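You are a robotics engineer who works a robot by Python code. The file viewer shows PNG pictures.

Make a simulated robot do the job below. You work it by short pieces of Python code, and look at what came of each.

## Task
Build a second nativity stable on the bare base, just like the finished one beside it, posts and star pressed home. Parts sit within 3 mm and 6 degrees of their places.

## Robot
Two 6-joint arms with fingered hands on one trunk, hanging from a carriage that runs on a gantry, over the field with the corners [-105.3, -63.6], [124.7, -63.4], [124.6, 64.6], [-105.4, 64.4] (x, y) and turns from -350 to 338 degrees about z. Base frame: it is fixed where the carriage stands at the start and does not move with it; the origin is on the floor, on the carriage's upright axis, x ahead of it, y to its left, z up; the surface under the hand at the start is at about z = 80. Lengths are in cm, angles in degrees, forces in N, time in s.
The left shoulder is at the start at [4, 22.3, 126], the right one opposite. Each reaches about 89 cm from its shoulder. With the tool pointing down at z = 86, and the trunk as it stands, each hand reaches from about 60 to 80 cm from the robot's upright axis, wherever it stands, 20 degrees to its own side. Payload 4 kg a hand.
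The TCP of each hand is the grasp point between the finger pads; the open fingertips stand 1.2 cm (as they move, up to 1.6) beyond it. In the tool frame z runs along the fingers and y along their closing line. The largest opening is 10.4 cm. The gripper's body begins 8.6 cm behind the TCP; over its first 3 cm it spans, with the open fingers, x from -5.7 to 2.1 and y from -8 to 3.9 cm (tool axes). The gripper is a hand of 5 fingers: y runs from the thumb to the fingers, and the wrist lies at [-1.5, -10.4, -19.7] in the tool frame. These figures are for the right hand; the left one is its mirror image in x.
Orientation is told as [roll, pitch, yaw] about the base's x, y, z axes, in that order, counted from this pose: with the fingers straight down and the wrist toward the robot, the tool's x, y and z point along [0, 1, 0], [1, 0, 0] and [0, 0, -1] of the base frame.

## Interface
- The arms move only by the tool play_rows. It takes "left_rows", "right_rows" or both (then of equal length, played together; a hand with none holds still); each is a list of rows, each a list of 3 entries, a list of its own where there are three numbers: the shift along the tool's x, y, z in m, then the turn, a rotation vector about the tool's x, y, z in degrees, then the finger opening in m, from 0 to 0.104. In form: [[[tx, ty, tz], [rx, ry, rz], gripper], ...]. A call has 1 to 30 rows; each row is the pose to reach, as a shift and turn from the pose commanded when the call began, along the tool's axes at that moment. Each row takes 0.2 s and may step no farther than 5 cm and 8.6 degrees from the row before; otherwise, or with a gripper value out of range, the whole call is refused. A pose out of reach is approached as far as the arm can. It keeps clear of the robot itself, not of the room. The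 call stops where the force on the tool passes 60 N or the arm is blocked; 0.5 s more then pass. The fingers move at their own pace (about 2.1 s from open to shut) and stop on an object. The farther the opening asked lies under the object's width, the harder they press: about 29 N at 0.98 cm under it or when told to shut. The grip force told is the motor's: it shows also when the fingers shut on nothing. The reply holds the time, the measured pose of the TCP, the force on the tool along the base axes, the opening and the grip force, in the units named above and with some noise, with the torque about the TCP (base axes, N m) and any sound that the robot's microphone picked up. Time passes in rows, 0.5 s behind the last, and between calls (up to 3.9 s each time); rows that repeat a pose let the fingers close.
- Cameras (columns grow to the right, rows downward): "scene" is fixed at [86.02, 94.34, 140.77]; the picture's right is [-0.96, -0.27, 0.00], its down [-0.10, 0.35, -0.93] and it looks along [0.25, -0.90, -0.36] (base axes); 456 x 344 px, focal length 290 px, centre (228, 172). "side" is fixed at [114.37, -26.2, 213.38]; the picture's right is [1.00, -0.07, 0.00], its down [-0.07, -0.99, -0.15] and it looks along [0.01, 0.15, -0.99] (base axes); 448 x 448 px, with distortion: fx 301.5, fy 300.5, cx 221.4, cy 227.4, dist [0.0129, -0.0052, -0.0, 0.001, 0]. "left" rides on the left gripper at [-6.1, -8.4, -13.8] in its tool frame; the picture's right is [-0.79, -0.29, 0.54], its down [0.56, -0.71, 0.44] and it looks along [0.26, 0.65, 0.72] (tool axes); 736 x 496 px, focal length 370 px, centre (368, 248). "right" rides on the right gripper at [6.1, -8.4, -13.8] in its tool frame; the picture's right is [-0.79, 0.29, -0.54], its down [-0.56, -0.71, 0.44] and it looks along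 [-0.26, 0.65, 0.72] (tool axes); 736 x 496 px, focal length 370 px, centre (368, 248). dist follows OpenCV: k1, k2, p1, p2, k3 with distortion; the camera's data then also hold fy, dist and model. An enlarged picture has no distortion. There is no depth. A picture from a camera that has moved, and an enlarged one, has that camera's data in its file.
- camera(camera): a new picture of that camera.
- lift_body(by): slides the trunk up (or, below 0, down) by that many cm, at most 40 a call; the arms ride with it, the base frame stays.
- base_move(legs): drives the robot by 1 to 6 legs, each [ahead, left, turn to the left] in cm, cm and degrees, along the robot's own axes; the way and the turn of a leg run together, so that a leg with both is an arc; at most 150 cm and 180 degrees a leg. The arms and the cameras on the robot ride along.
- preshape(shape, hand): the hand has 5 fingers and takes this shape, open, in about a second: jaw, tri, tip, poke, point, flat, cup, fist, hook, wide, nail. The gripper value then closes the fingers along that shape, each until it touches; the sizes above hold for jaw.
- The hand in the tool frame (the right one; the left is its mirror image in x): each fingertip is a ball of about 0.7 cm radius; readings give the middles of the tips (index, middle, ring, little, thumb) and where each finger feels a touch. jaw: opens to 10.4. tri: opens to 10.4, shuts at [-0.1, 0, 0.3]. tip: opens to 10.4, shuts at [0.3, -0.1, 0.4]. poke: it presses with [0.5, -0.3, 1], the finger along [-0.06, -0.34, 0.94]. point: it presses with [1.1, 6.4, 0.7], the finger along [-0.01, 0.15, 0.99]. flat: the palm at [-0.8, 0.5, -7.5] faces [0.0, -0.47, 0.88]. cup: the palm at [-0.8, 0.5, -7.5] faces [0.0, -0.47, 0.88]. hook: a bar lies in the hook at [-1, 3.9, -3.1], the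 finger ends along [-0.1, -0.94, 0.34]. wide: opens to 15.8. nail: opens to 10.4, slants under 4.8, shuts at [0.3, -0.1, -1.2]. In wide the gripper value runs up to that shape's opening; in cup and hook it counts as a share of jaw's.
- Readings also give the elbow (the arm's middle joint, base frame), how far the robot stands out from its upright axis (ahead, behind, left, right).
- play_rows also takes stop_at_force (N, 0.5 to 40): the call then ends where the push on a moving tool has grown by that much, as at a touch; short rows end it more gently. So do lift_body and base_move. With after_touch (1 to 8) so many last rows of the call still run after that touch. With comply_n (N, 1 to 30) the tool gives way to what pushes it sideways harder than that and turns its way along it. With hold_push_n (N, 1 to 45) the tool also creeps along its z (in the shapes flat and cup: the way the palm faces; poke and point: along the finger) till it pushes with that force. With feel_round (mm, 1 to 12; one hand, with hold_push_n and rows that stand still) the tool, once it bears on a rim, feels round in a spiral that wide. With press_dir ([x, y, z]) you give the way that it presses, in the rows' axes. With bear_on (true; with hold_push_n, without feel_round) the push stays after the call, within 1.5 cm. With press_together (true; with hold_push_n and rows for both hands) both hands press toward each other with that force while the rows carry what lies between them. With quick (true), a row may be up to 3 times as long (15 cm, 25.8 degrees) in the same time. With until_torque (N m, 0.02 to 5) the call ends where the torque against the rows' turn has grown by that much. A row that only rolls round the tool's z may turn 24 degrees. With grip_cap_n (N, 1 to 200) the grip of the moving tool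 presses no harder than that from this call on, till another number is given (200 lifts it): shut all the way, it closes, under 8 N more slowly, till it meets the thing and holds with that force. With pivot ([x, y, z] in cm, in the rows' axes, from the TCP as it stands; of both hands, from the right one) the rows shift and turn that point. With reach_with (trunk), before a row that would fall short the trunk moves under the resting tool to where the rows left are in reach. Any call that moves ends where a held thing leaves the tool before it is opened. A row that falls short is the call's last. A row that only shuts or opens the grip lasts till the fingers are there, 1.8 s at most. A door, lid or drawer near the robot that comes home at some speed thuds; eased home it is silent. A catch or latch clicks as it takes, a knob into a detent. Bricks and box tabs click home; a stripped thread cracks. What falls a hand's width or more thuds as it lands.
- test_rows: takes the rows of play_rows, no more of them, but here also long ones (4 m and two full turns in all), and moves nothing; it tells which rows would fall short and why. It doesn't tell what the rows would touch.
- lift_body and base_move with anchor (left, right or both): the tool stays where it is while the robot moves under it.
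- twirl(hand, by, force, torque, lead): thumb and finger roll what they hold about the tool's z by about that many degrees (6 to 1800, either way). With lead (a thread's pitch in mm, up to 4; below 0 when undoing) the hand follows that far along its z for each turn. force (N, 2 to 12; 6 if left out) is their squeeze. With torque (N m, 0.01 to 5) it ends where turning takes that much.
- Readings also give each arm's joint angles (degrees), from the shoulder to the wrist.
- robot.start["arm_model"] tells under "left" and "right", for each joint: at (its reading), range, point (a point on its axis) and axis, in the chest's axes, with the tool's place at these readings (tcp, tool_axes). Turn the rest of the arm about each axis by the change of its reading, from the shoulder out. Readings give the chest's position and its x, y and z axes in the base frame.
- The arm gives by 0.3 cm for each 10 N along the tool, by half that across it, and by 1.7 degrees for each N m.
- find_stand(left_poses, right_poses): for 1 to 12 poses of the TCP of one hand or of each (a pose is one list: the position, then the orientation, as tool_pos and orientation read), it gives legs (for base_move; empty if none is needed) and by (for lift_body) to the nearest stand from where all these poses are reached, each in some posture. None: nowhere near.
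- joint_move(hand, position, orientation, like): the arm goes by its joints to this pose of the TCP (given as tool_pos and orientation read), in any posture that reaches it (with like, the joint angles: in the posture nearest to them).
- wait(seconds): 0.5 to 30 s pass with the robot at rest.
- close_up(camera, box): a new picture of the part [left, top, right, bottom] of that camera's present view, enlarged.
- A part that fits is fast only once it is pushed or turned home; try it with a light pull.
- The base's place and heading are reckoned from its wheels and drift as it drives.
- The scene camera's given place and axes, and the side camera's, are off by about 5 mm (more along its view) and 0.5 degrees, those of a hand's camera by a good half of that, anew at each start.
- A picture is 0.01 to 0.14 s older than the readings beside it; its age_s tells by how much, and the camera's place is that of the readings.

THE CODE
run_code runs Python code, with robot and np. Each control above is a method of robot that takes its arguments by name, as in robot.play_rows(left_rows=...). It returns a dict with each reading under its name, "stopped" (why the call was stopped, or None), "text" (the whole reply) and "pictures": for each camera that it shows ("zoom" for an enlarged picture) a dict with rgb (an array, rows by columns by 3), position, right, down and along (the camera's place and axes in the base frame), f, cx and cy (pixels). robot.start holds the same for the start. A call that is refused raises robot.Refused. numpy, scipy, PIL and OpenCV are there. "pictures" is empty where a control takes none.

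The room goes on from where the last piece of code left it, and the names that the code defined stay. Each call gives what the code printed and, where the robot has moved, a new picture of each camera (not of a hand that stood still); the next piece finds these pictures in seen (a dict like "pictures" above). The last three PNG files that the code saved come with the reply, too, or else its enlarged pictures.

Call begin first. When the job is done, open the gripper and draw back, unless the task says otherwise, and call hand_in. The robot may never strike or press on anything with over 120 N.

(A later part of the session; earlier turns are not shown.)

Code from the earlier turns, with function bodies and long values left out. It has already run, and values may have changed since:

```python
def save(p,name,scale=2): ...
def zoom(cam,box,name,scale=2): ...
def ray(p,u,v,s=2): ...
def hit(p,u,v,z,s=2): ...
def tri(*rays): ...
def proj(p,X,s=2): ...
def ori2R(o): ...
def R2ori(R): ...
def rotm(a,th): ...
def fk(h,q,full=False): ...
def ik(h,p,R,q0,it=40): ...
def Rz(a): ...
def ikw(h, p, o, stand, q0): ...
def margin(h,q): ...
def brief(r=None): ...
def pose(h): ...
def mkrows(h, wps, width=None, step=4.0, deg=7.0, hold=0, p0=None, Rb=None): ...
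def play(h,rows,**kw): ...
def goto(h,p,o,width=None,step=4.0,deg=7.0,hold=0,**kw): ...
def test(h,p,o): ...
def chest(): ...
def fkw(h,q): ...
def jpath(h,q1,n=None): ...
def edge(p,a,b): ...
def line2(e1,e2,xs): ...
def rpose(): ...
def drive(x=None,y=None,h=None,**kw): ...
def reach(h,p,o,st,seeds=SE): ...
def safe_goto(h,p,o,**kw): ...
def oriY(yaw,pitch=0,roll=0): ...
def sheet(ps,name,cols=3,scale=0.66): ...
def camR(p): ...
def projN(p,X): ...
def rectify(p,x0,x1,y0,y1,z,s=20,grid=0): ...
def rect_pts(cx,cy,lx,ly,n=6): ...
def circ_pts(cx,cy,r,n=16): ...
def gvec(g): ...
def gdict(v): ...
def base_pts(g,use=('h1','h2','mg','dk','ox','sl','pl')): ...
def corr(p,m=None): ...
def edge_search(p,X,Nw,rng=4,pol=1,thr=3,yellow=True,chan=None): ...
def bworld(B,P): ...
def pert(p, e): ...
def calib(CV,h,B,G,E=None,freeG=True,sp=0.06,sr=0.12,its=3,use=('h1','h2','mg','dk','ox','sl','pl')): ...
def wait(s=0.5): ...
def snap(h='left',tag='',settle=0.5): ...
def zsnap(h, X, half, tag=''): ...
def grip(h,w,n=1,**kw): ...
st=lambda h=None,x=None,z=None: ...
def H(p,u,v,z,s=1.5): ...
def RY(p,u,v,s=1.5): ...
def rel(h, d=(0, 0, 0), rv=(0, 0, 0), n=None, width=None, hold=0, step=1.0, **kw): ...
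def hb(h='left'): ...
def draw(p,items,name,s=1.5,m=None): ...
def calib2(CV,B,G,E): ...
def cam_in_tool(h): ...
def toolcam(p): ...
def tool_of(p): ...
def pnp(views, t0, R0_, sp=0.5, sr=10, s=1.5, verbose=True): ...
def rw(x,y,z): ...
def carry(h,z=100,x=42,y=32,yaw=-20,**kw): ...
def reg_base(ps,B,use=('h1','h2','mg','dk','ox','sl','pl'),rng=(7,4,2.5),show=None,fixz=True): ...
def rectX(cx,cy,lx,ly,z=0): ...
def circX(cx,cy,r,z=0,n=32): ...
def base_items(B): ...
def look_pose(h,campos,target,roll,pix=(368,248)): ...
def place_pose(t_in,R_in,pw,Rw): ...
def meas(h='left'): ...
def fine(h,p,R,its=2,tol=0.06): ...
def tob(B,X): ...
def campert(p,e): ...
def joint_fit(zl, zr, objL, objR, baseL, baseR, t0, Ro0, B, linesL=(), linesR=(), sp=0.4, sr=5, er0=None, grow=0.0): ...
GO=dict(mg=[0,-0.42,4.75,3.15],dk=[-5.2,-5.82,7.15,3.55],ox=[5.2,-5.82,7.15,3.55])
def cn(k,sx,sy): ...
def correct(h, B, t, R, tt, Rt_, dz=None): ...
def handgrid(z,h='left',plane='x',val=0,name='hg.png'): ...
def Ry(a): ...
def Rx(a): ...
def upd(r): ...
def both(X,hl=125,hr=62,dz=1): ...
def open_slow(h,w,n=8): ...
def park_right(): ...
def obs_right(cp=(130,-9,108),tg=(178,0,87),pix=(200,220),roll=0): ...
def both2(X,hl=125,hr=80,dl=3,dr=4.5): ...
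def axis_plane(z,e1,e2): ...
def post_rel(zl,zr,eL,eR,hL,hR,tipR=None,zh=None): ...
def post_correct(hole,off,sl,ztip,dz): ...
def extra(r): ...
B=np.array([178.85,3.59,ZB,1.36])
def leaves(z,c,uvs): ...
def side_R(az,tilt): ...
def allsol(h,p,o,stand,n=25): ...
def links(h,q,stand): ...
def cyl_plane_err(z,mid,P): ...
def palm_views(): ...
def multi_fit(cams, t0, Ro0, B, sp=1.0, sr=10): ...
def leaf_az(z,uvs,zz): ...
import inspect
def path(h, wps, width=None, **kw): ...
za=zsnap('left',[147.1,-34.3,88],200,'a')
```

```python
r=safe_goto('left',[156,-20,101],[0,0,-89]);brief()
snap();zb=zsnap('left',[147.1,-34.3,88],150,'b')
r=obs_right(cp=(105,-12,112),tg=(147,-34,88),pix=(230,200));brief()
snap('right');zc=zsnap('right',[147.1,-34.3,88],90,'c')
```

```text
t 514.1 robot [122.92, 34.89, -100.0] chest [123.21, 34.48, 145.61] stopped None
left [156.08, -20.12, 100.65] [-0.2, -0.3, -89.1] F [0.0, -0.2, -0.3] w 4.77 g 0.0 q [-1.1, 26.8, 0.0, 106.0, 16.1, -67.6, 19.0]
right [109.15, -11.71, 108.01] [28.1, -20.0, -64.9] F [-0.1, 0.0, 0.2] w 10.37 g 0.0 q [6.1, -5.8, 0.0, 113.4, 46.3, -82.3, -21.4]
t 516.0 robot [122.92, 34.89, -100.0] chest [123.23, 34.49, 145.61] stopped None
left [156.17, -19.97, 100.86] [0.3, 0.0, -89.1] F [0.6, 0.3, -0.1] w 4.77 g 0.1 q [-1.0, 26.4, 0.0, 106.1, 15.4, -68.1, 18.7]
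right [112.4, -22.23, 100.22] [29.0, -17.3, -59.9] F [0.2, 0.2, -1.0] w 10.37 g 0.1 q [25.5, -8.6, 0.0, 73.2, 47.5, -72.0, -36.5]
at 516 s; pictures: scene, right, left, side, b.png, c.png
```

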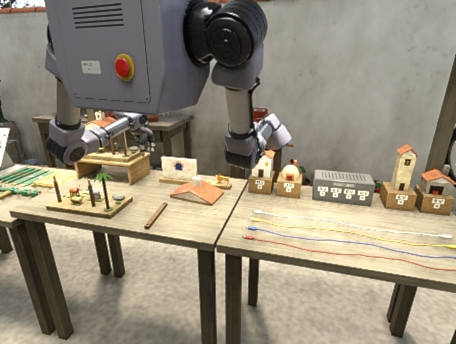

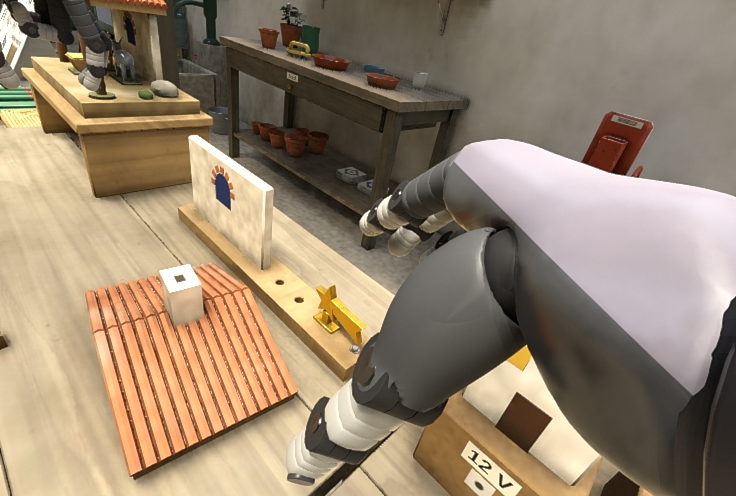

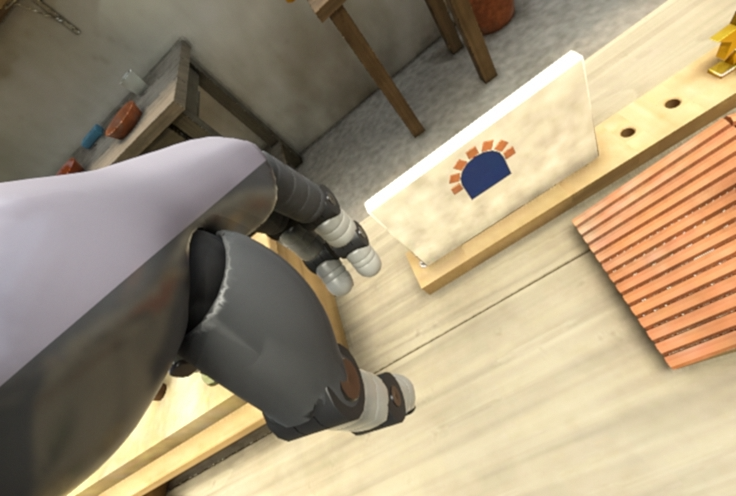

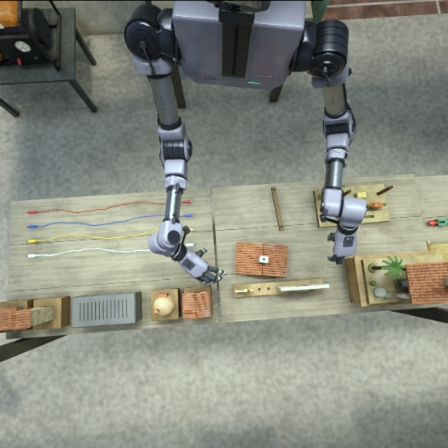

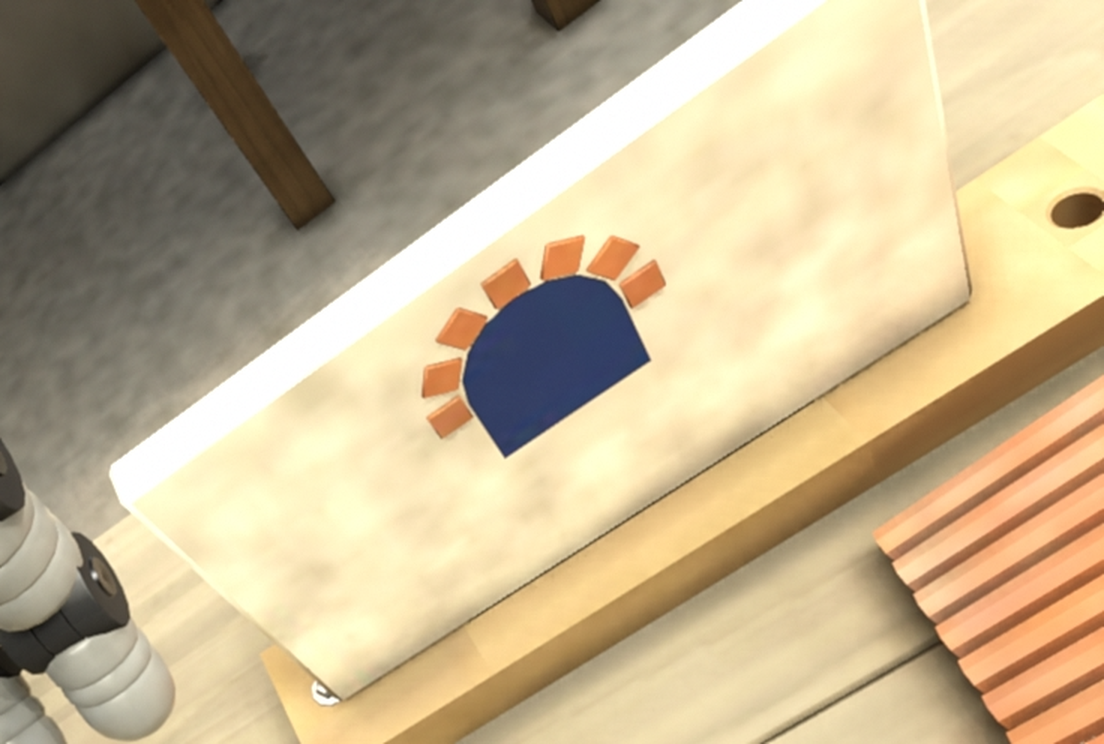

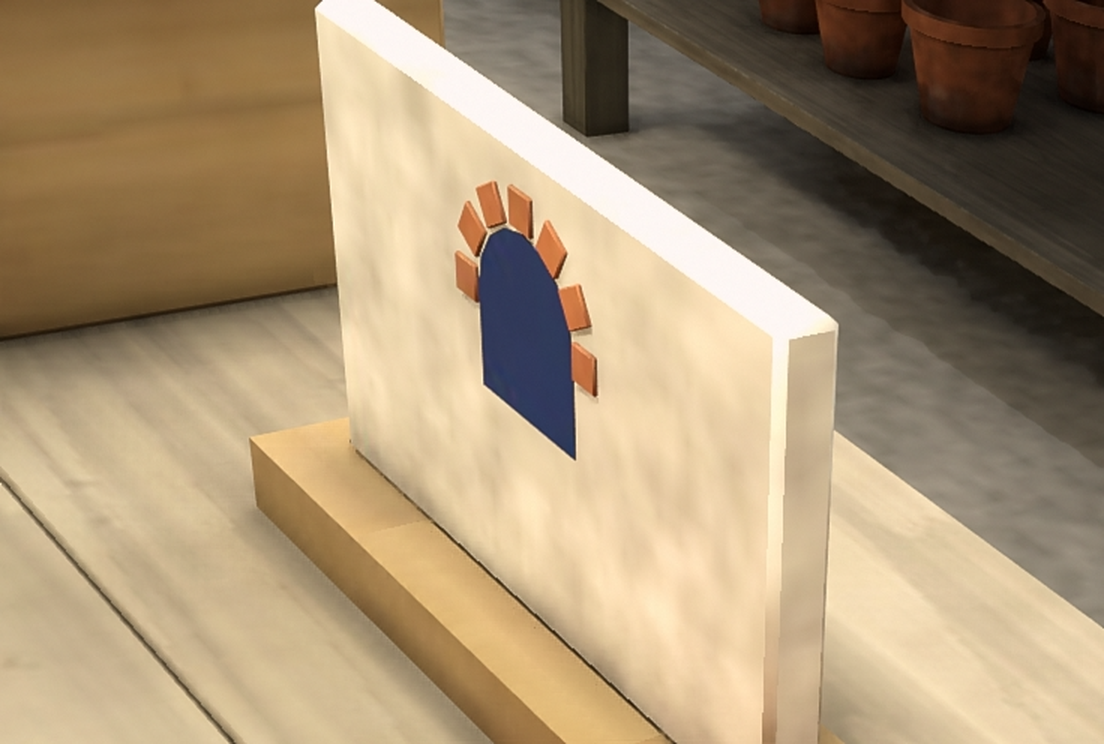

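```python
r=obs_right(cp=(107,-6,112),tg=(147,-34,88),pix=(230,200));brief()
print('winL',tri(RY(za,517,433),RY(zb,506,458),RY(zc,484,384)))
print('winR',tri(RY(za,630,370),RY(zb,651,360),RY(zc,576,461)))
print('winL ab',tri(RY(za,517,433),RY(zb,506,458)),'winR ab',tri(RY(za,630,370),RY(zb,651,360)))
print('top+x',tri(RY(zb,130,505),RY(zc,317,14)))
print('top-x',tri(RY(za,824,145),RY(zc,780,337)))
print('bot+x',tri(RY(zb,343,699),RY(zc,355,451)))
print('bot-x',tri(RY(za,888,297),RY(zb,970,300)))
for z_,pts in ((za,[(824,145),(795,101),(270,418),(296,455)]),(zb,[(130,505),(111,466),(740,3),(822,3)]),(zc,[(780,337),(838,326)])):
    print([np.round(H(z_,u,v,93.2),2) for u,v in pts])
```

```text
SKIP [113.26 -17.08 100.37] [[ 0.75  0.36  0.56]
 [ 0.47 -0.88 -0.06]
 [ 0.47  0.31 -0.83]] right hand would fall short: row 1 (row 1: the arm would meet the robot's body; short by 1.6 cm and 2.0 degrees; another posture of the arm reaches the last pose; with reach_with the robot looks for a
t 516.5 robot [122.92, 34.89, -100.0] chest [123.22, 34.49, 145.61] stopped None
left [156.17, -19.99, 100.87] [0.3, -0.1, -89.2] F [-0.2, 0.6, 0.6] w 4.77 g 0.1 q [-1.0, 26.4, 0.0, 106.1, 15.4, -68.1, 18.7]
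right [112.37, -22.25, 100.22] [29.0, -17.3, -59.9] F [-0.3, 0.6, 0.7] w 10.37 g 0.1 q [25.5, -8.5, 0.0, 73.2, 47.4, -72.0, -36.5]
winL (array([149.1 , -33.67,  87.02]), [0.06, 0.06, 0.03])
winR (array([145.15, -33.71,  86.99]), [0.08, 0.08, 0.04])
winL ab (array([149.07, -33.53,  87.27]), [0.0, 0.0]) winR ab (array([145.16, -33.53,  87.32]), [0.01, 0.01])
top+x (array([156.5 , -33.81,  92.96]), [0.06, 0.06])
top-x (array([137.82, -33.75,  93.04]), [0.08, 0.08])
bot+x (array([156.44, -33.86,  81.74]), [0.05, 0.05])
bot-x (array([137.83, -33.75,  82.09]), [0.03, 0.03])
[array([137.86, -33.59,  93.2 ]), array([137.74, -34.96,  93.2 ]), array([153.8, -34.9,  93.2]), array([153.32, -33.52,  93.2 ])]
[array([156.44, -33.64,  93.2 ]), array([156.5 , -35.08,  93.2 ]), array([140.46, -35.17,  93.2 ]), array([139.59, -33.78,  93.2 ])]
[array([137.58, -33.68,  93.2 ]), array([137.55, -34.9 ,  93.2 ])]
at 516 s; pictures: scene, side
```

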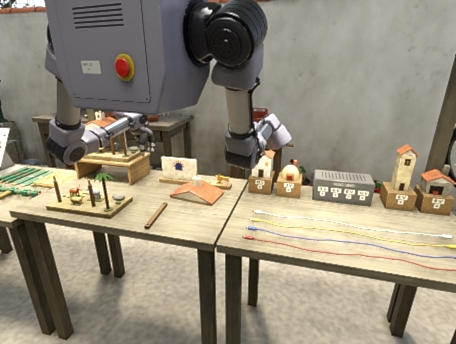

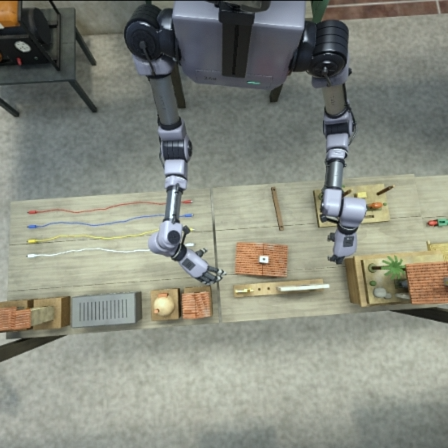

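```python
r=rel('right',[0,0,3]);
r=safe_goto('left',[147.13,-34.38,100],[0,0,-90],width=0.04)
r=safe_goto('left',[147.13,-34.38,95.5],[0,0,-90])
fine('left',[147.13,-34.38,95.5],ori2R([0,0,-90]))
r=rel('left',[0,0,-4.0],step=0.8,stop_at_force=4);brief()
snap();zl=zsnap('left',pose('left')[0],200,'hl');snap('right',settle=0);zr=zsnap('right',[147.1,-34.3,89],110,'hr')
```

```text
fine err [-0.06  0.08  0.15] [-0.32  0.03  0.2 ]
t 524.3 robot [122.92, 34.89, -100.0] chest [123.22, 34.49, 145.61] stopped None
left [147.04, -34.49, 91.44] [0.0, 0.4, -90.2] F [0.9, 1.2, -0.8] w 4.07 g 0.0 q [29.9, 6.7, 0.0, 52.7, 1.4, -46.4, 7.5]
right [112.4, -22.18, 103.35] [29.1, -17.3, -60.1] F [-0.3, -0.1, 0.3] w 10.37 g 0.0 q [25.2, -9.2, 0.0, 78.7, 45.6, -75.5, -32.5]
at 525 s; pictures: scene, right, left, side, hl.png, hr.png
```

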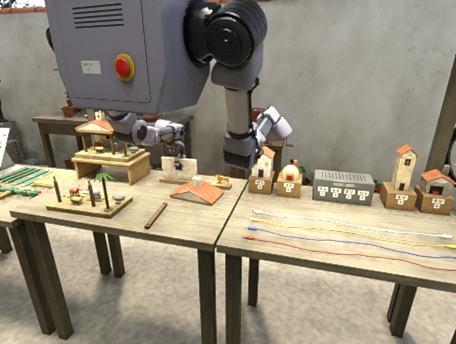

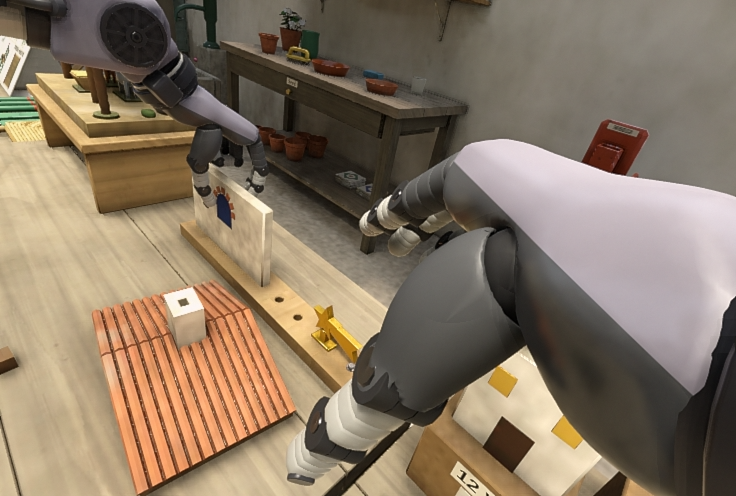

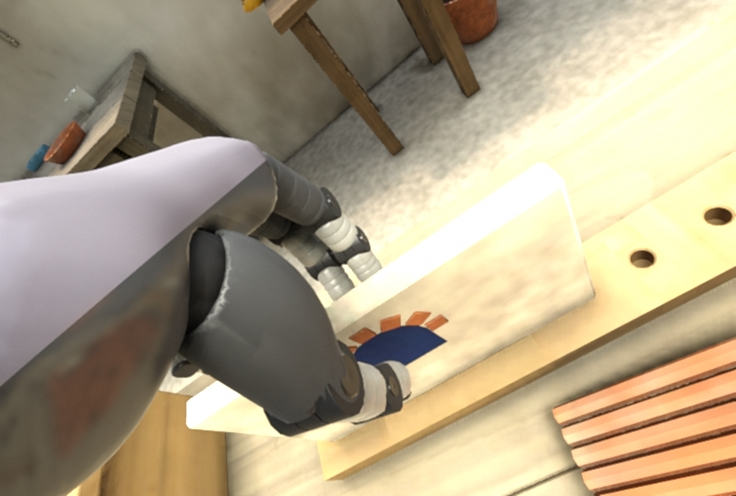

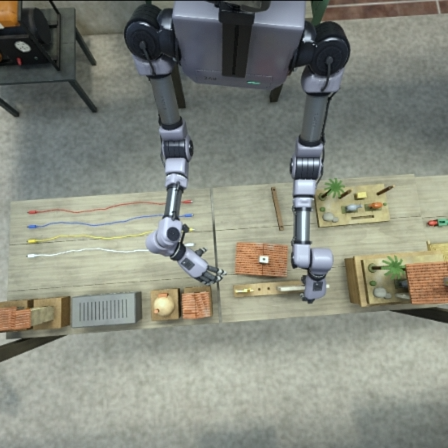

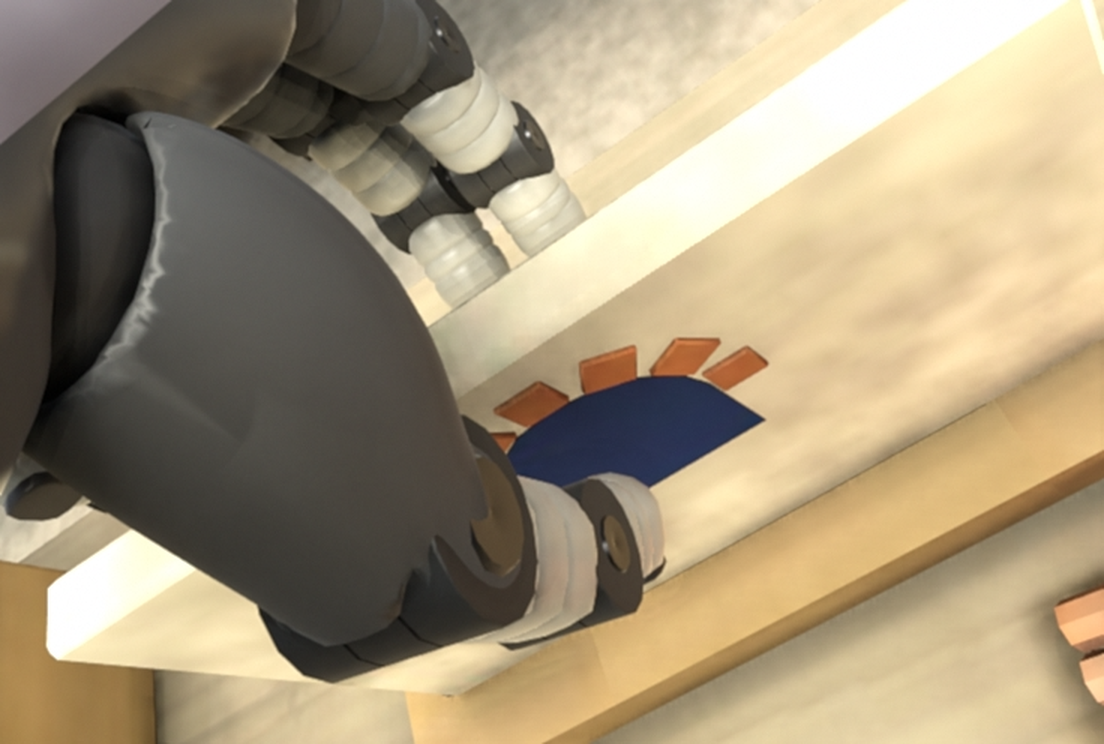

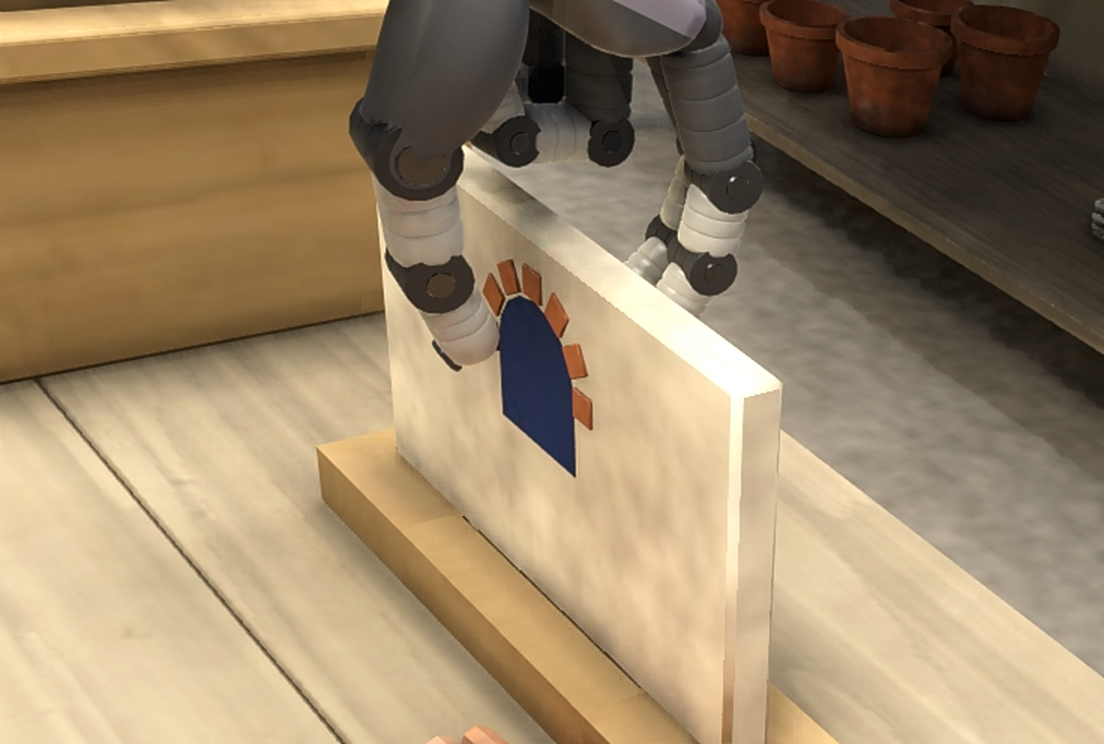

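```python
r=rel('left',[0.08,0.2,0])
r=grip('left',0.0,n=10,grip_cap_n=12);brief();r=wait(0.5);print([l for l in r['text'].split('\n') if l.startswith('left_')])
snap();zl0=zsnap('left',pose('left')[0]+[-2,0,-3],230,'hl');snap('right',settle=0);zr0=zsnap('right',[147.1,-34.3,88],120,'hr')
```

```text
t 528.7 robot [122.92, 34.89, -100.0] chest [123.22, 34.49, 145.61] stopped None
left [147.31, -34.26, 91.31] [-0.1, 0.3, -90.2] F [-0.8, -0.9, 0.5] w 1.0 g 12.2 q [29.3, 6.9, 0.0, 53.6, 1.6, -46.7, 7.4]
right [112.4, -22.18, 103.35] [29.1, -17.3, -60.1] F [0.7, -0.2, -0.6] w 10.37 g 0.1 q [25.2, -9.2, 0.0, 78.7, 45.7, -75.5, -32.5]
['left_tool_pos: [147.31, -34.26, 91.31]', 'left_orientation: [-0.1, 0.3, -90.2]', 'left_wrist_force: [-1.0, -0.4, -0.4]', 'left_mean force: [-0.34, -0.13, 0.01]', 'left_torque: [-0.01, -0.02, -0.05]', 'left_width: 1.0', 'left_grip_force: 11.7', 'left_shape: tri', 'left_fingertips: [[-0.6, 0.87, 0.38], [0.99, 0.92, 0.3], [2.8, -0.49, -6.61], [4.31, -0.76, -6.98], [-0.01, -1.54, 0.37]]', 'left_touch: [[-0.61, 0.5, 0.4], [0.96, 0.58, 0.22], -, -, [-0.04, -0.96, 0.2]]', 'left_joint angles: [29.3, 6.9, 0.0, 53.6, 1.6, -46.7, 7.4]', 'left_elbow: [145.36, 6.65, 117.32]']
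at 530 s; pictures: scene, left, side, hl.png, hr.png
```

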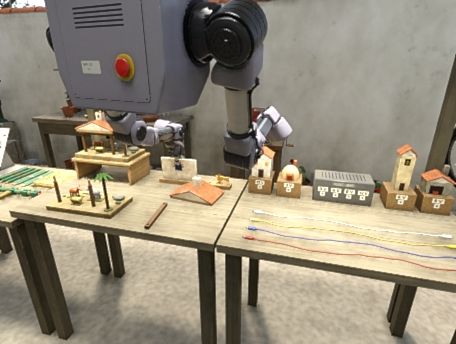

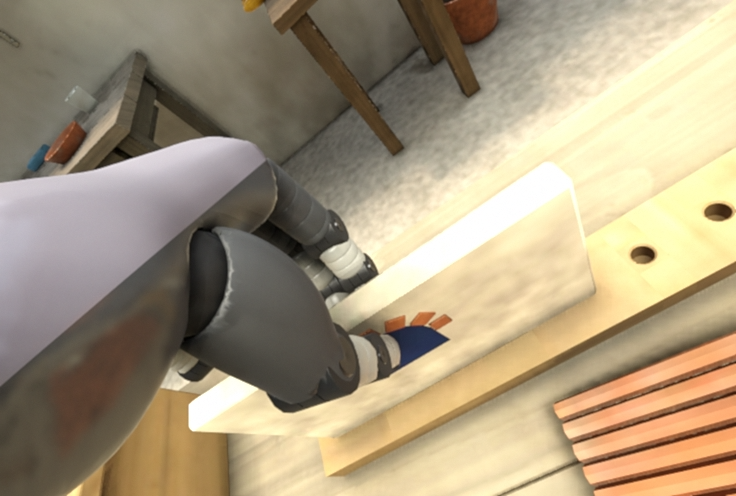

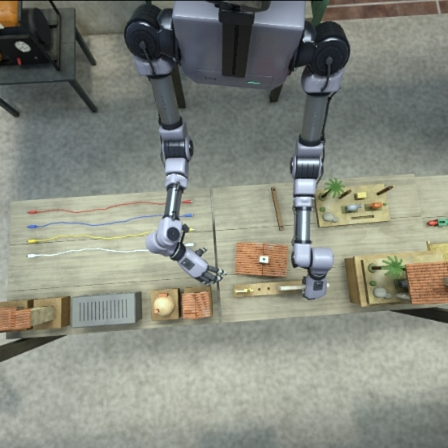

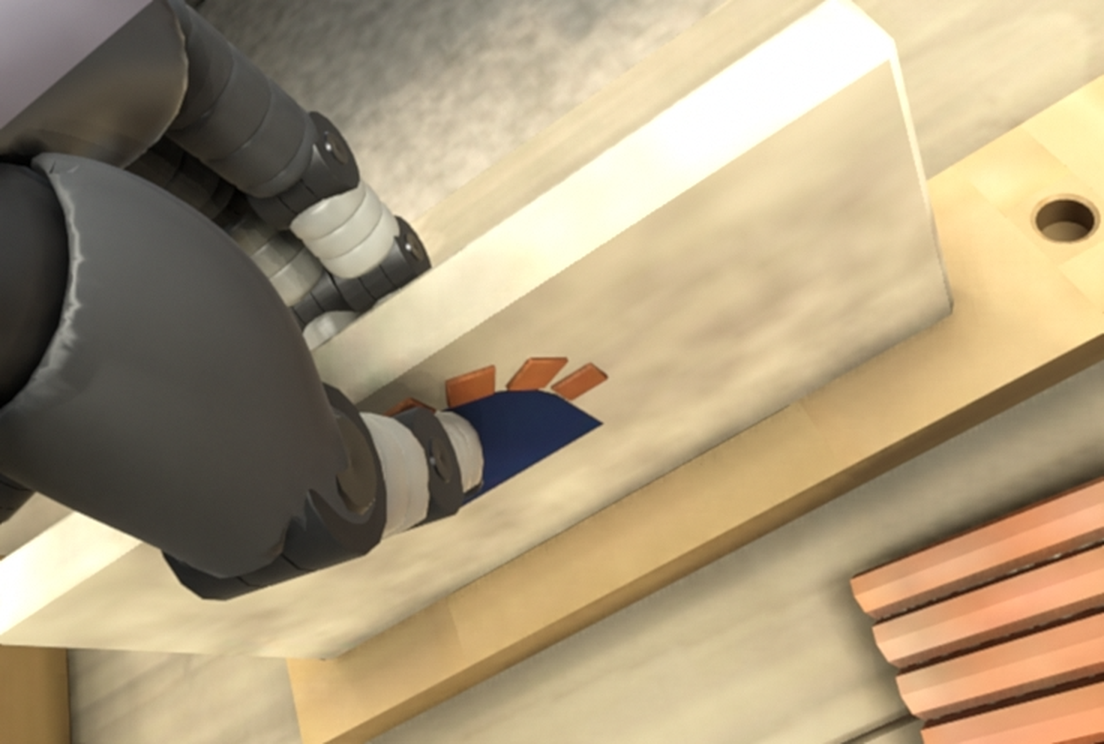

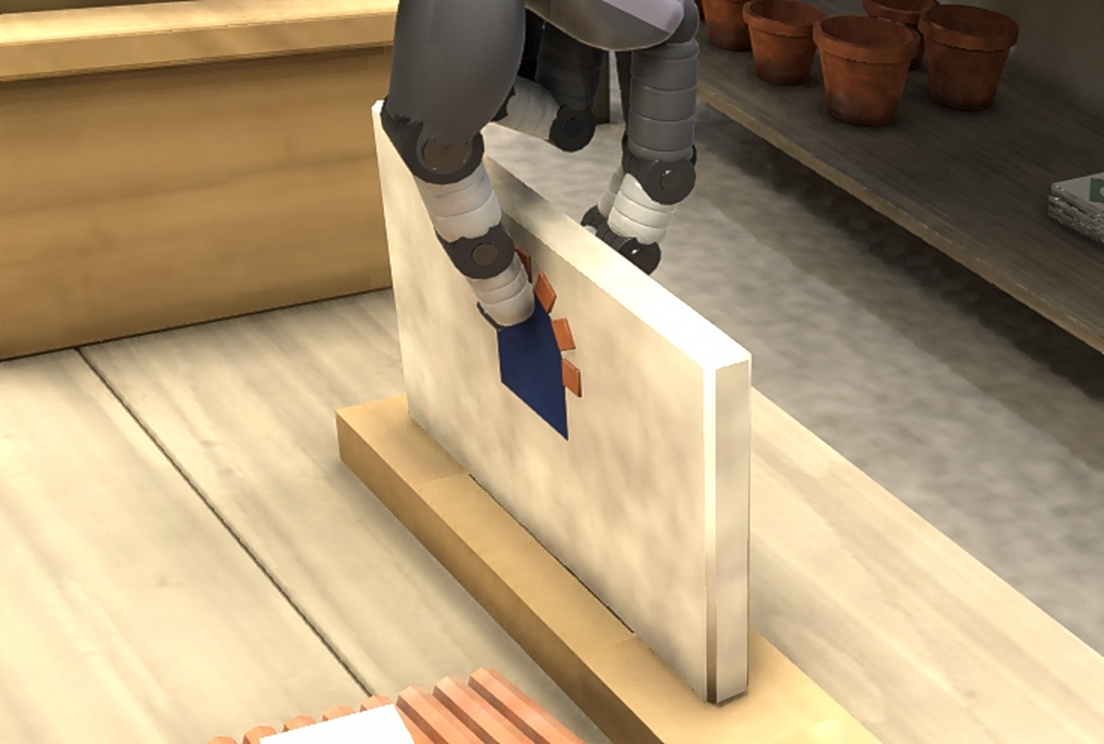

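```python
r=rel('left',[0,-0.15,0.3],step=0.15,stop_at_force=7)
r=rel('left',[0,0,3.2],step=0.4,stop_at_force=7);extra(r);brief();r=wait(1);print([l for l in r['text'].split('\n') if l.startswith('left_')])
snap();zl=zsnap('left',pose('left')[0]+[-1,0,-3],260,'hl');snap('right',settle=0);zr=zsnap('right',[147.1,-34.3,89],130,'hr')
```

```text
t 532.9 robot [122.92, 34.89, -100.0] chest [123.22, 34.51, 145.61] stopped None
left [147.21, -34.4, 94.85] [0.0, 0.4, -90.2] F [0.5, -0.3, -2.3] w 0.99 g 11.4 q [28.3, 7.3, 0.0, 61.8, 1.9, -53.9, 7.6]
right [112.4, -22.15, 103.33] [29.1, -17.3, -60.1] F [0.1, 0.6, 0.8] w 10.37 g 0.1 q [25.2, -9.2, 0.0, 78.7, 45.7, -75.5, -32.5]
['left_tool_pos: [147.21, -34.43, 94.86]', 'left_orientation: [0.0, 0.2, -90.1]', 'left_wrist_force: [-0.4, 0.9, -2.2]', 'left_mean force: [-0.26, -0.02, -1.88]', 'left_torque: [-0.01, 0.0, -0.01]', 'left_width: 0.99', 'left_grip_force: 12.4', 'left_shape: tri', 'left_fingertips: [[-0.61, 1.08, 0.41], [0.99, 0.92, 0.3], [2.8, -0.49, -6.61], [4.31, -0.76, -6.98], [-0.01, -1.54, 0.37]]', 'left_touch: [[-0.65, 0.5, 0.37], [0.97, 0.43, 0.25], -, -, [0.01, -0.9, 0.32]]', 'left_joint angles: [28.3, 7.3, 0.0, 61.8, 1.9, -53.9, 7.6]', 'left_elbow: [145.76, 7.39, 117.0]']
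at 534 s; pictures: scene, left, side, hl.png, hr.png
```

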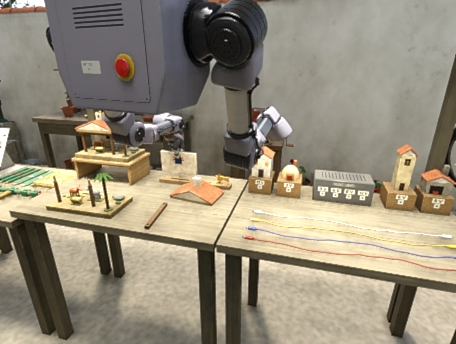

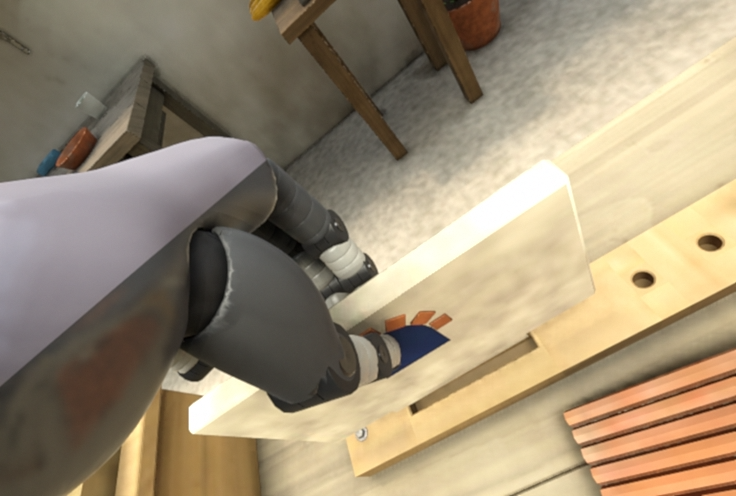

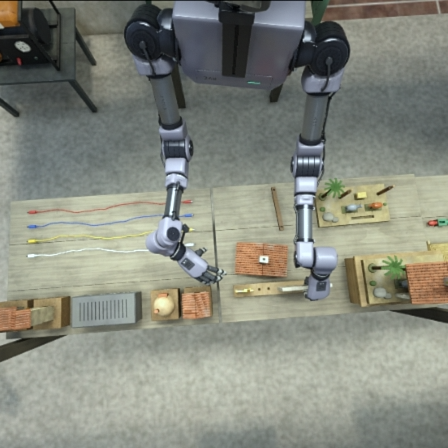

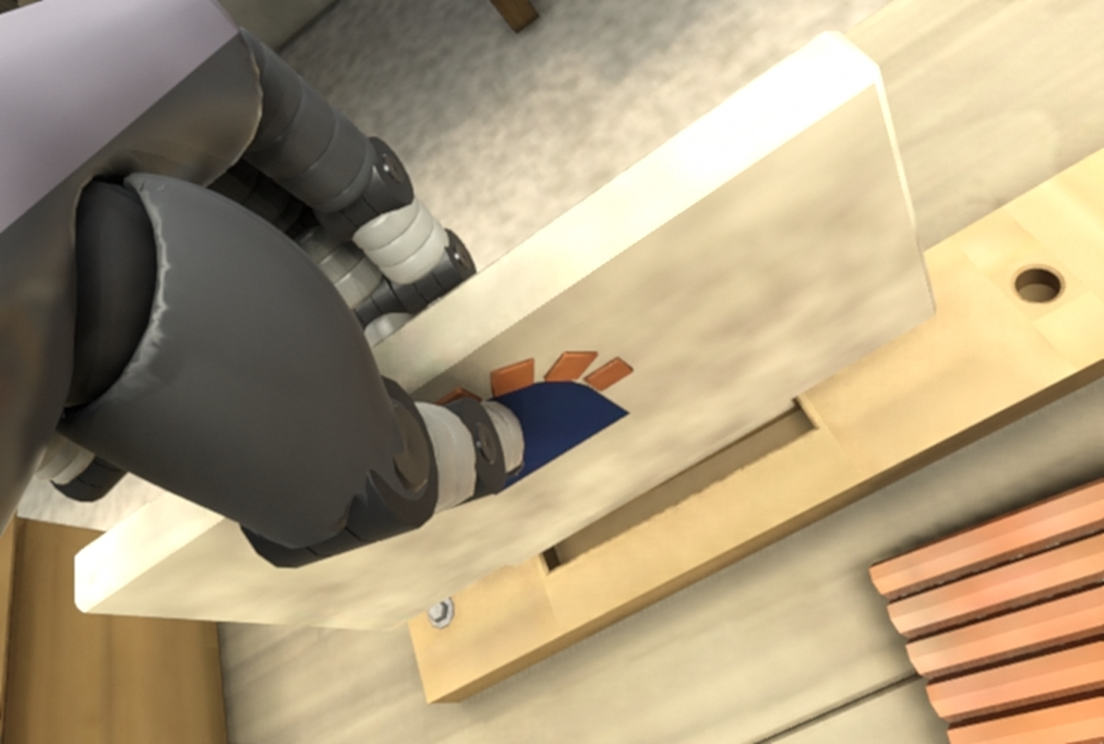

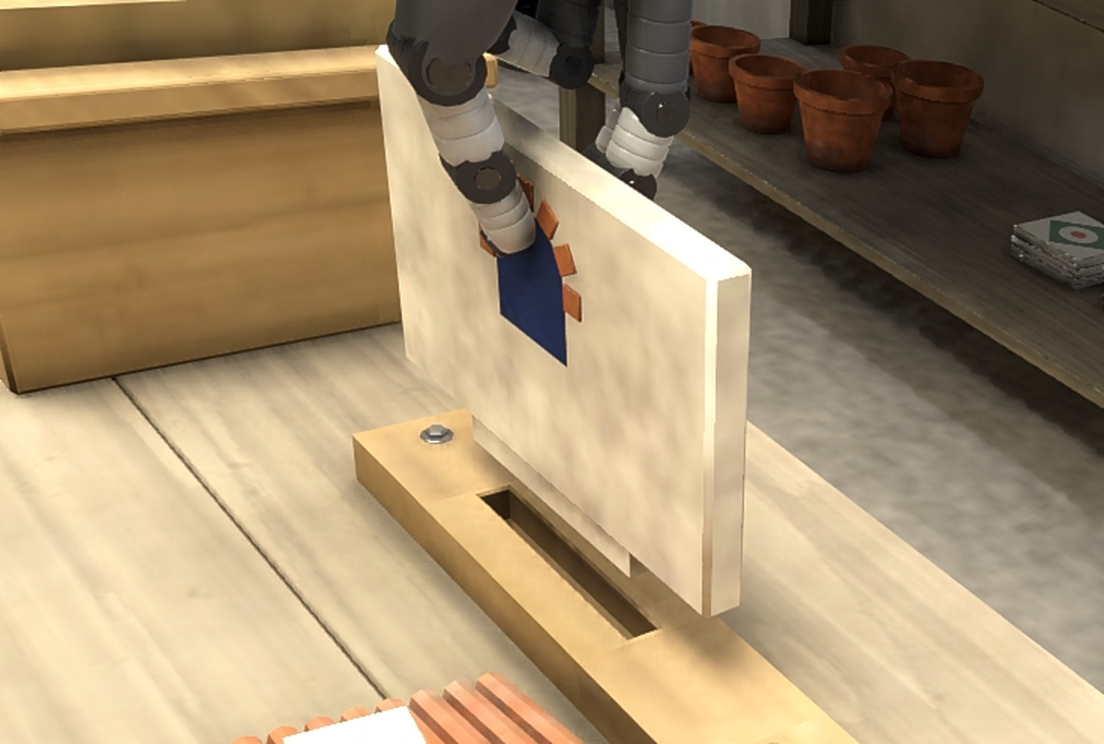

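```python
r=safe_goto('left',[147.2,-31,104],[0,0,-90],step=1.2)
r=safe_goto('left',[149,-21,111],[0,0,-98],step=1.5,deg=2)
r=park_right();brief()
r=drive(h=-72);brief()
```

```text
t 539.9 robot [122.92, 34.89, -100.0] chest [123.22, 34.47, 145.61] stopped None
left [149.08, -20.93, 110.92] [-0.1, 0.0, -98.0] F [-0.3, 0.5, -2.2] w 0.96 g 11.4 q [9.8, 19.5, 0.0, 117.8, 16.2, -89.3, 10.5]
right [109.2, -11.89, 107.9] [27.8, -20.1, -64.7] F [0.5, -1.0, -0.5] w 10.37 g 0.2 q [6.2, -6.2, 0.0, 113.0, 45.8, -82.2, -22.1]
drive -> [123.21  34.48 -72.43] None
t 541.7 robot [123.26, 34.38, -72.6] chest [123.21, 34.48, 145.61] stopped None
left [171.57, -2.77, 110.96] [-0.1, 0.0, -70.6] F [-0.1, -0.1, -2.2] w 0.96 g 12.0 q [9.7, 19.5, 0.0, 117.8, 16.2, -89.2, 10.5]
right [131.98, -13.18, 107.87] [27.8, -19.8, -37.6] F [0.2, 0.1, -0.4] w 10.37 g 0.1 q [6.2, -6.2, 0.0, 113.1, 45.6, -82.3, -21.7]
at 542 s; pictures: scene, right, left, side
```

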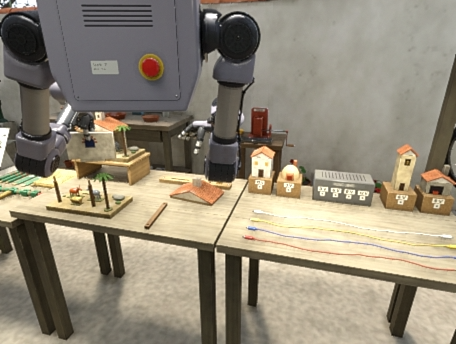

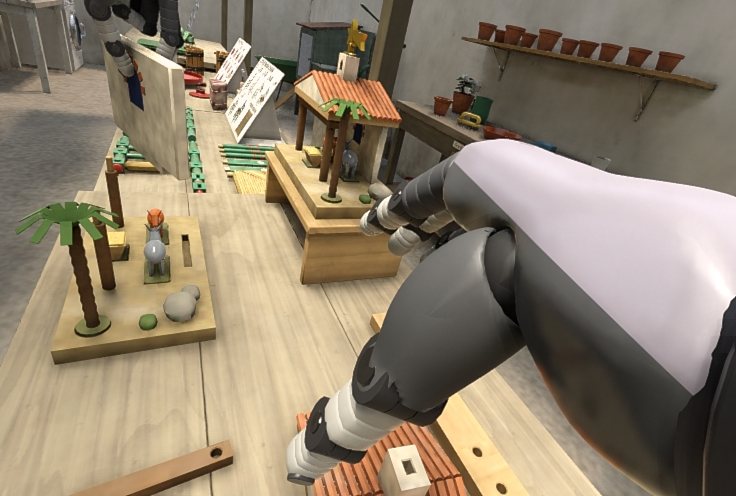

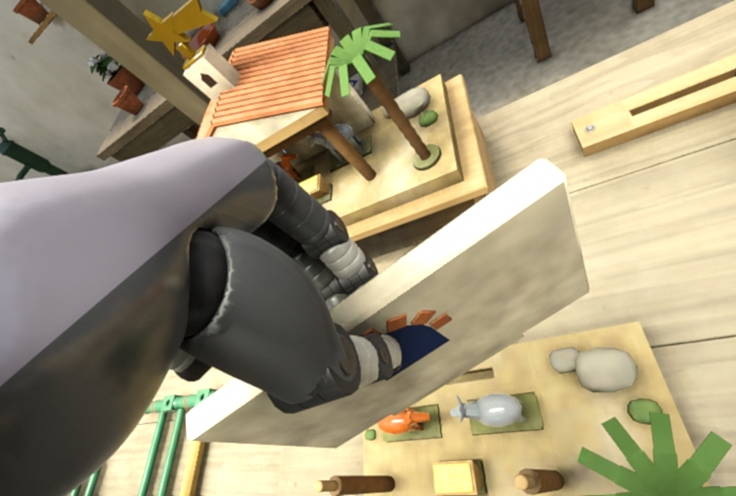

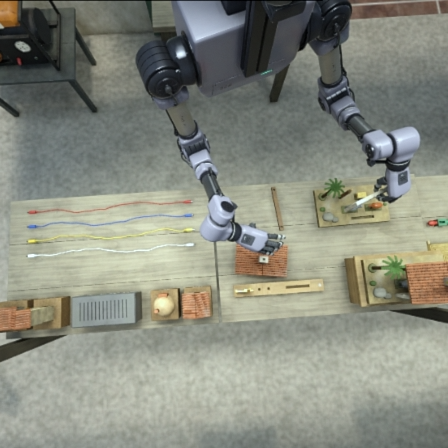

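```python
sl=bworld(B,np.array([0,-10.05,0]));print(sl)
r=safe_goto('left',[sl[0],sl[1]-1.0,108],[0,0,-88.6],step=1.0,deg=2)
r=safe_goto('left',[sl[0],sl[1]-0.6,96],[0,0,-88.6],step=1.0,stop_at_force=4)
r=obs_right(cp=(136,2,106),tg=(178,-6,87),pix=(200,220));brief()
snap();zl=zsnap('left',pose('left')[0]+[-1,2,-7],260,'hl');snap('right',settle=0);zr=zsnap('right',sl+[0,0,6],110,'hr')
```

```text
[179.09  -6.46  81.87]
SKIP [146.67  -6.78  95.68] [[ 0.49  0.63  0.6 ]
 [ 0.74 -0.67  0.09]
 [ 0.46  0.4  -0.79]] right hand would fall short: row 1, 2 (row 1: the arm would meet the robot's body; short by 6.8 cm and 4.0 degrees; the last pose is in reach with the trunk moved by -60.0 cm; with reach_with the robo
t 549.5 robot [123.27, 34.38, -72.6] chest [123.22, 34.49, 145.61] stopped None
left [179.17, -7.06, 95.87] [0.1, 0.0, -88.6] F [-0.1, -0.4, -1.4] w 1.03 g 12.2 q [17.3, 22.7, 0.0, 78.5, 35.5, -62.2, -23.3]
right [132.02, -13.15, 107.86] [27.8, -19.8, -37.6] F [0.3, 0.1, 0.0] w 10.37 g 0.1 q [6.2, -6.2, 0.0, 113.1, 45.6, -82.3, -21.7]
at 550 s; pictures: scene, left, side, hl.png, hr.png
```

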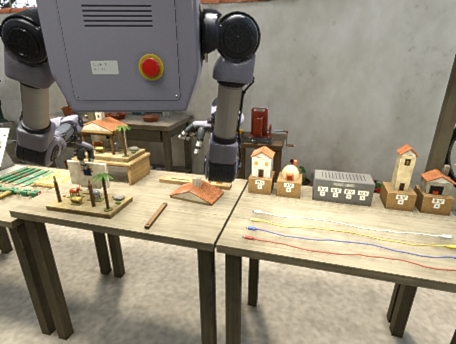

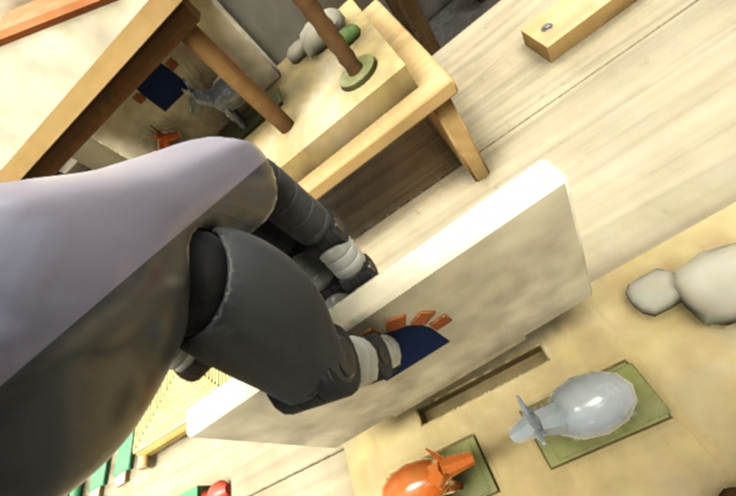

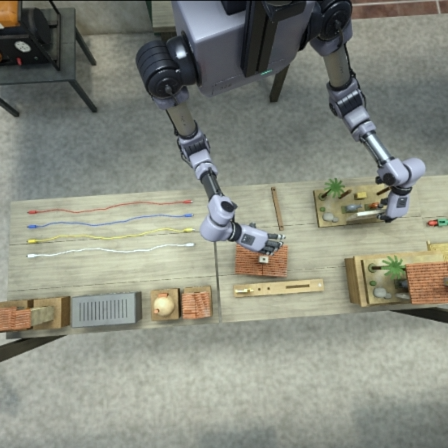

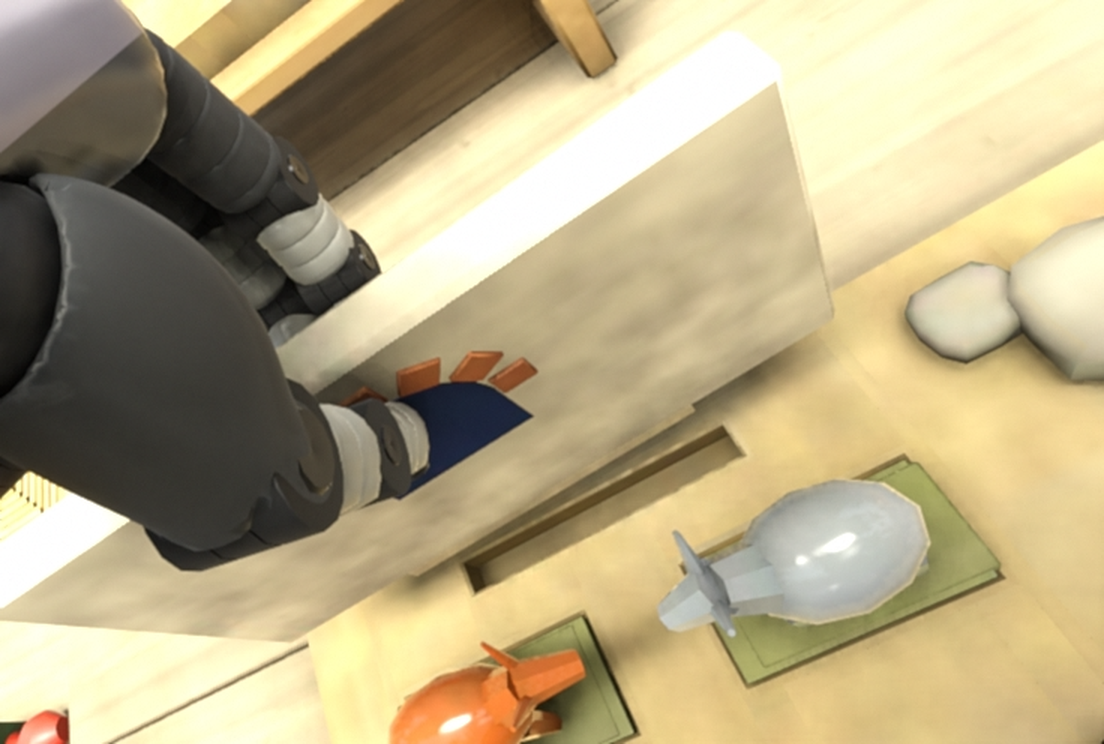

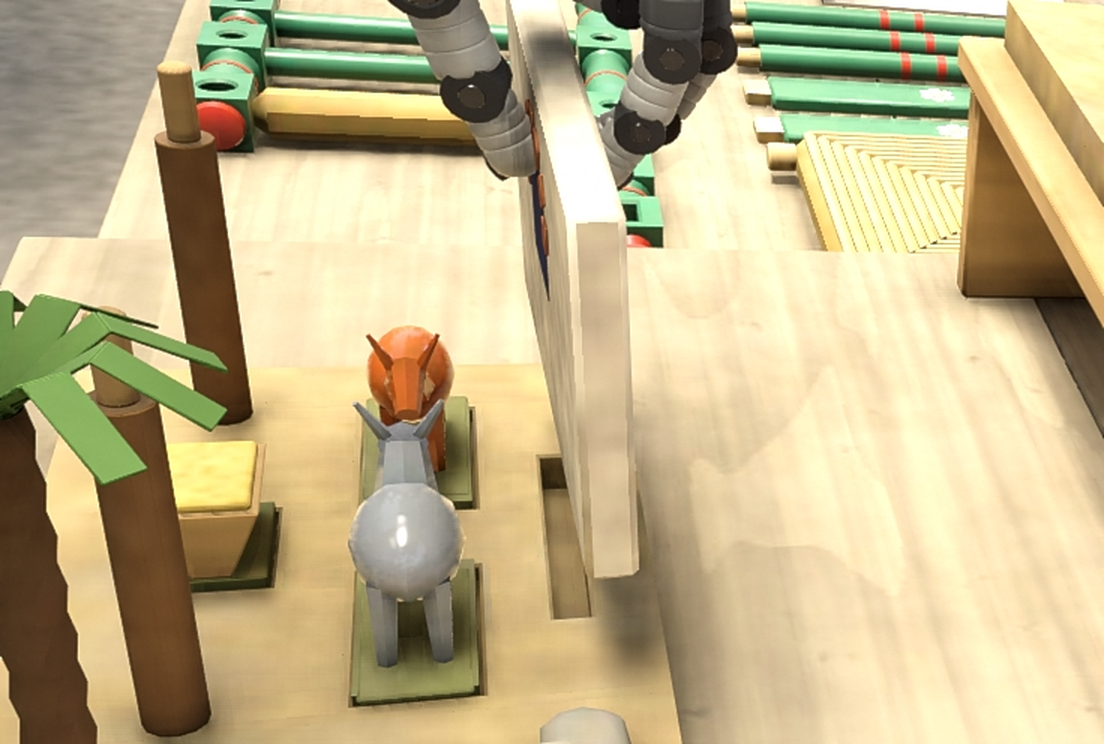

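```python
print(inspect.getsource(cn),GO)
WX,WY,WH=9.35,0.6,11.05
SLc=lambda sx,sy:(5.125*sx,-10.05+0.6*sy,0)
objL=[((-1.97,0.63,5.05),(532,415)),((-WX,WY,WH),(777,82)),((-WX,WY,0),(832,317)),((WX,WY,0),(293,641))]
baseL=[(SLc(-1,-1),(722,426)),(SLc(-1,1),(747,456)),(SLc(1,-1),(459,562)),(SLc(1,1),(472,595)),(cn('dk',-1,1),(1003,578)),(cn('dk',-1,-1),(905,454)),(cn('dk',1,1),(746,687)),(cn('ox',-1,-1),(584,611))]
objR=[((-WX,WY,WH),(577,222)),((-WX,-WY,WH),(625,221)),((-WX,WY,0),(592,578)),((-WX,-WY,0),(639,574)),((-1.97,0.63,5.05),(548,298))]
baseR=[(SLc(-1,1),(552,618)),(SLc(-1,-1),(593,617)),(SLc(1,1),(538,455)),(cn('dk',-1,1),(349,707)),(cn('dk',-1,-1),(486,696)),((8.63,0,12.15),(175,67)),((-8.63,0,0),(175,715)),(cn('ox',-1,-1),(479,509))]
cams=[dict(z=zl,obj=objL,base=baseL,sd=(0.15,0.25)),dict(z=zr,obj=objR,base=baseR,sd=(0.5,0.5))]
t,R,x=multi_fit(cams,np.array([0,-10.5,4.5]),np.eye(3),B)
q=campert(zl,x[6:12])
for uv in [(693,410),(414,576)]:
    o,d=ray(q,uv[0],uv[1],1.5);o=R.T@(tob(B,o)-t);d=R.T@Rz(B[3]).T@d
    print([np.round(o+d*(zz-o[2])/d[2],2) for zz in (-1.0,-1.2)])
```

```text
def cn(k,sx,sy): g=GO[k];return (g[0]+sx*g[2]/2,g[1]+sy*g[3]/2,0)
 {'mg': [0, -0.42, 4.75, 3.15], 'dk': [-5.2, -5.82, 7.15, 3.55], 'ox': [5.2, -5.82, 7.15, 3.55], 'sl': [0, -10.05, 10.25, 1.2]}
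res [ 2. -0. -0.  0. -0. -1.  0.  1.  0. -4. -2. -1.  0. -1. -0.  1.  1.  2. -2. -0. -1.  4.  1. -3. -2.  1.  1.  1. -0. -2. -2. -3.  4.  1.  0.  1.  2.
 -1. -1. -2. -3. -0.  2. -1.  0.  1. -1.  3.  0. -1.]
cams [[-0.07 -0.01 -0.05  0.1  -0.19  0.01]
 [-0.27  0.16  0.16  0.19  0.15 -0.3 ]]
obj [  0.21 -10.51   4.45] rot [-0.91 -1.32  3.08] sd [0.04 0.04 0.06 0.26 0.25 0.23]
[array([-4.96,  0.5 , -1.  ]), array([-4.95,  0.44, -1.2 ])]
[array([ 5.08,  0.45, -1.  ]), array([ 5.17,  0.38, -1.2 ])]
at 550 s; pictures: none, as the robot has not moved
```

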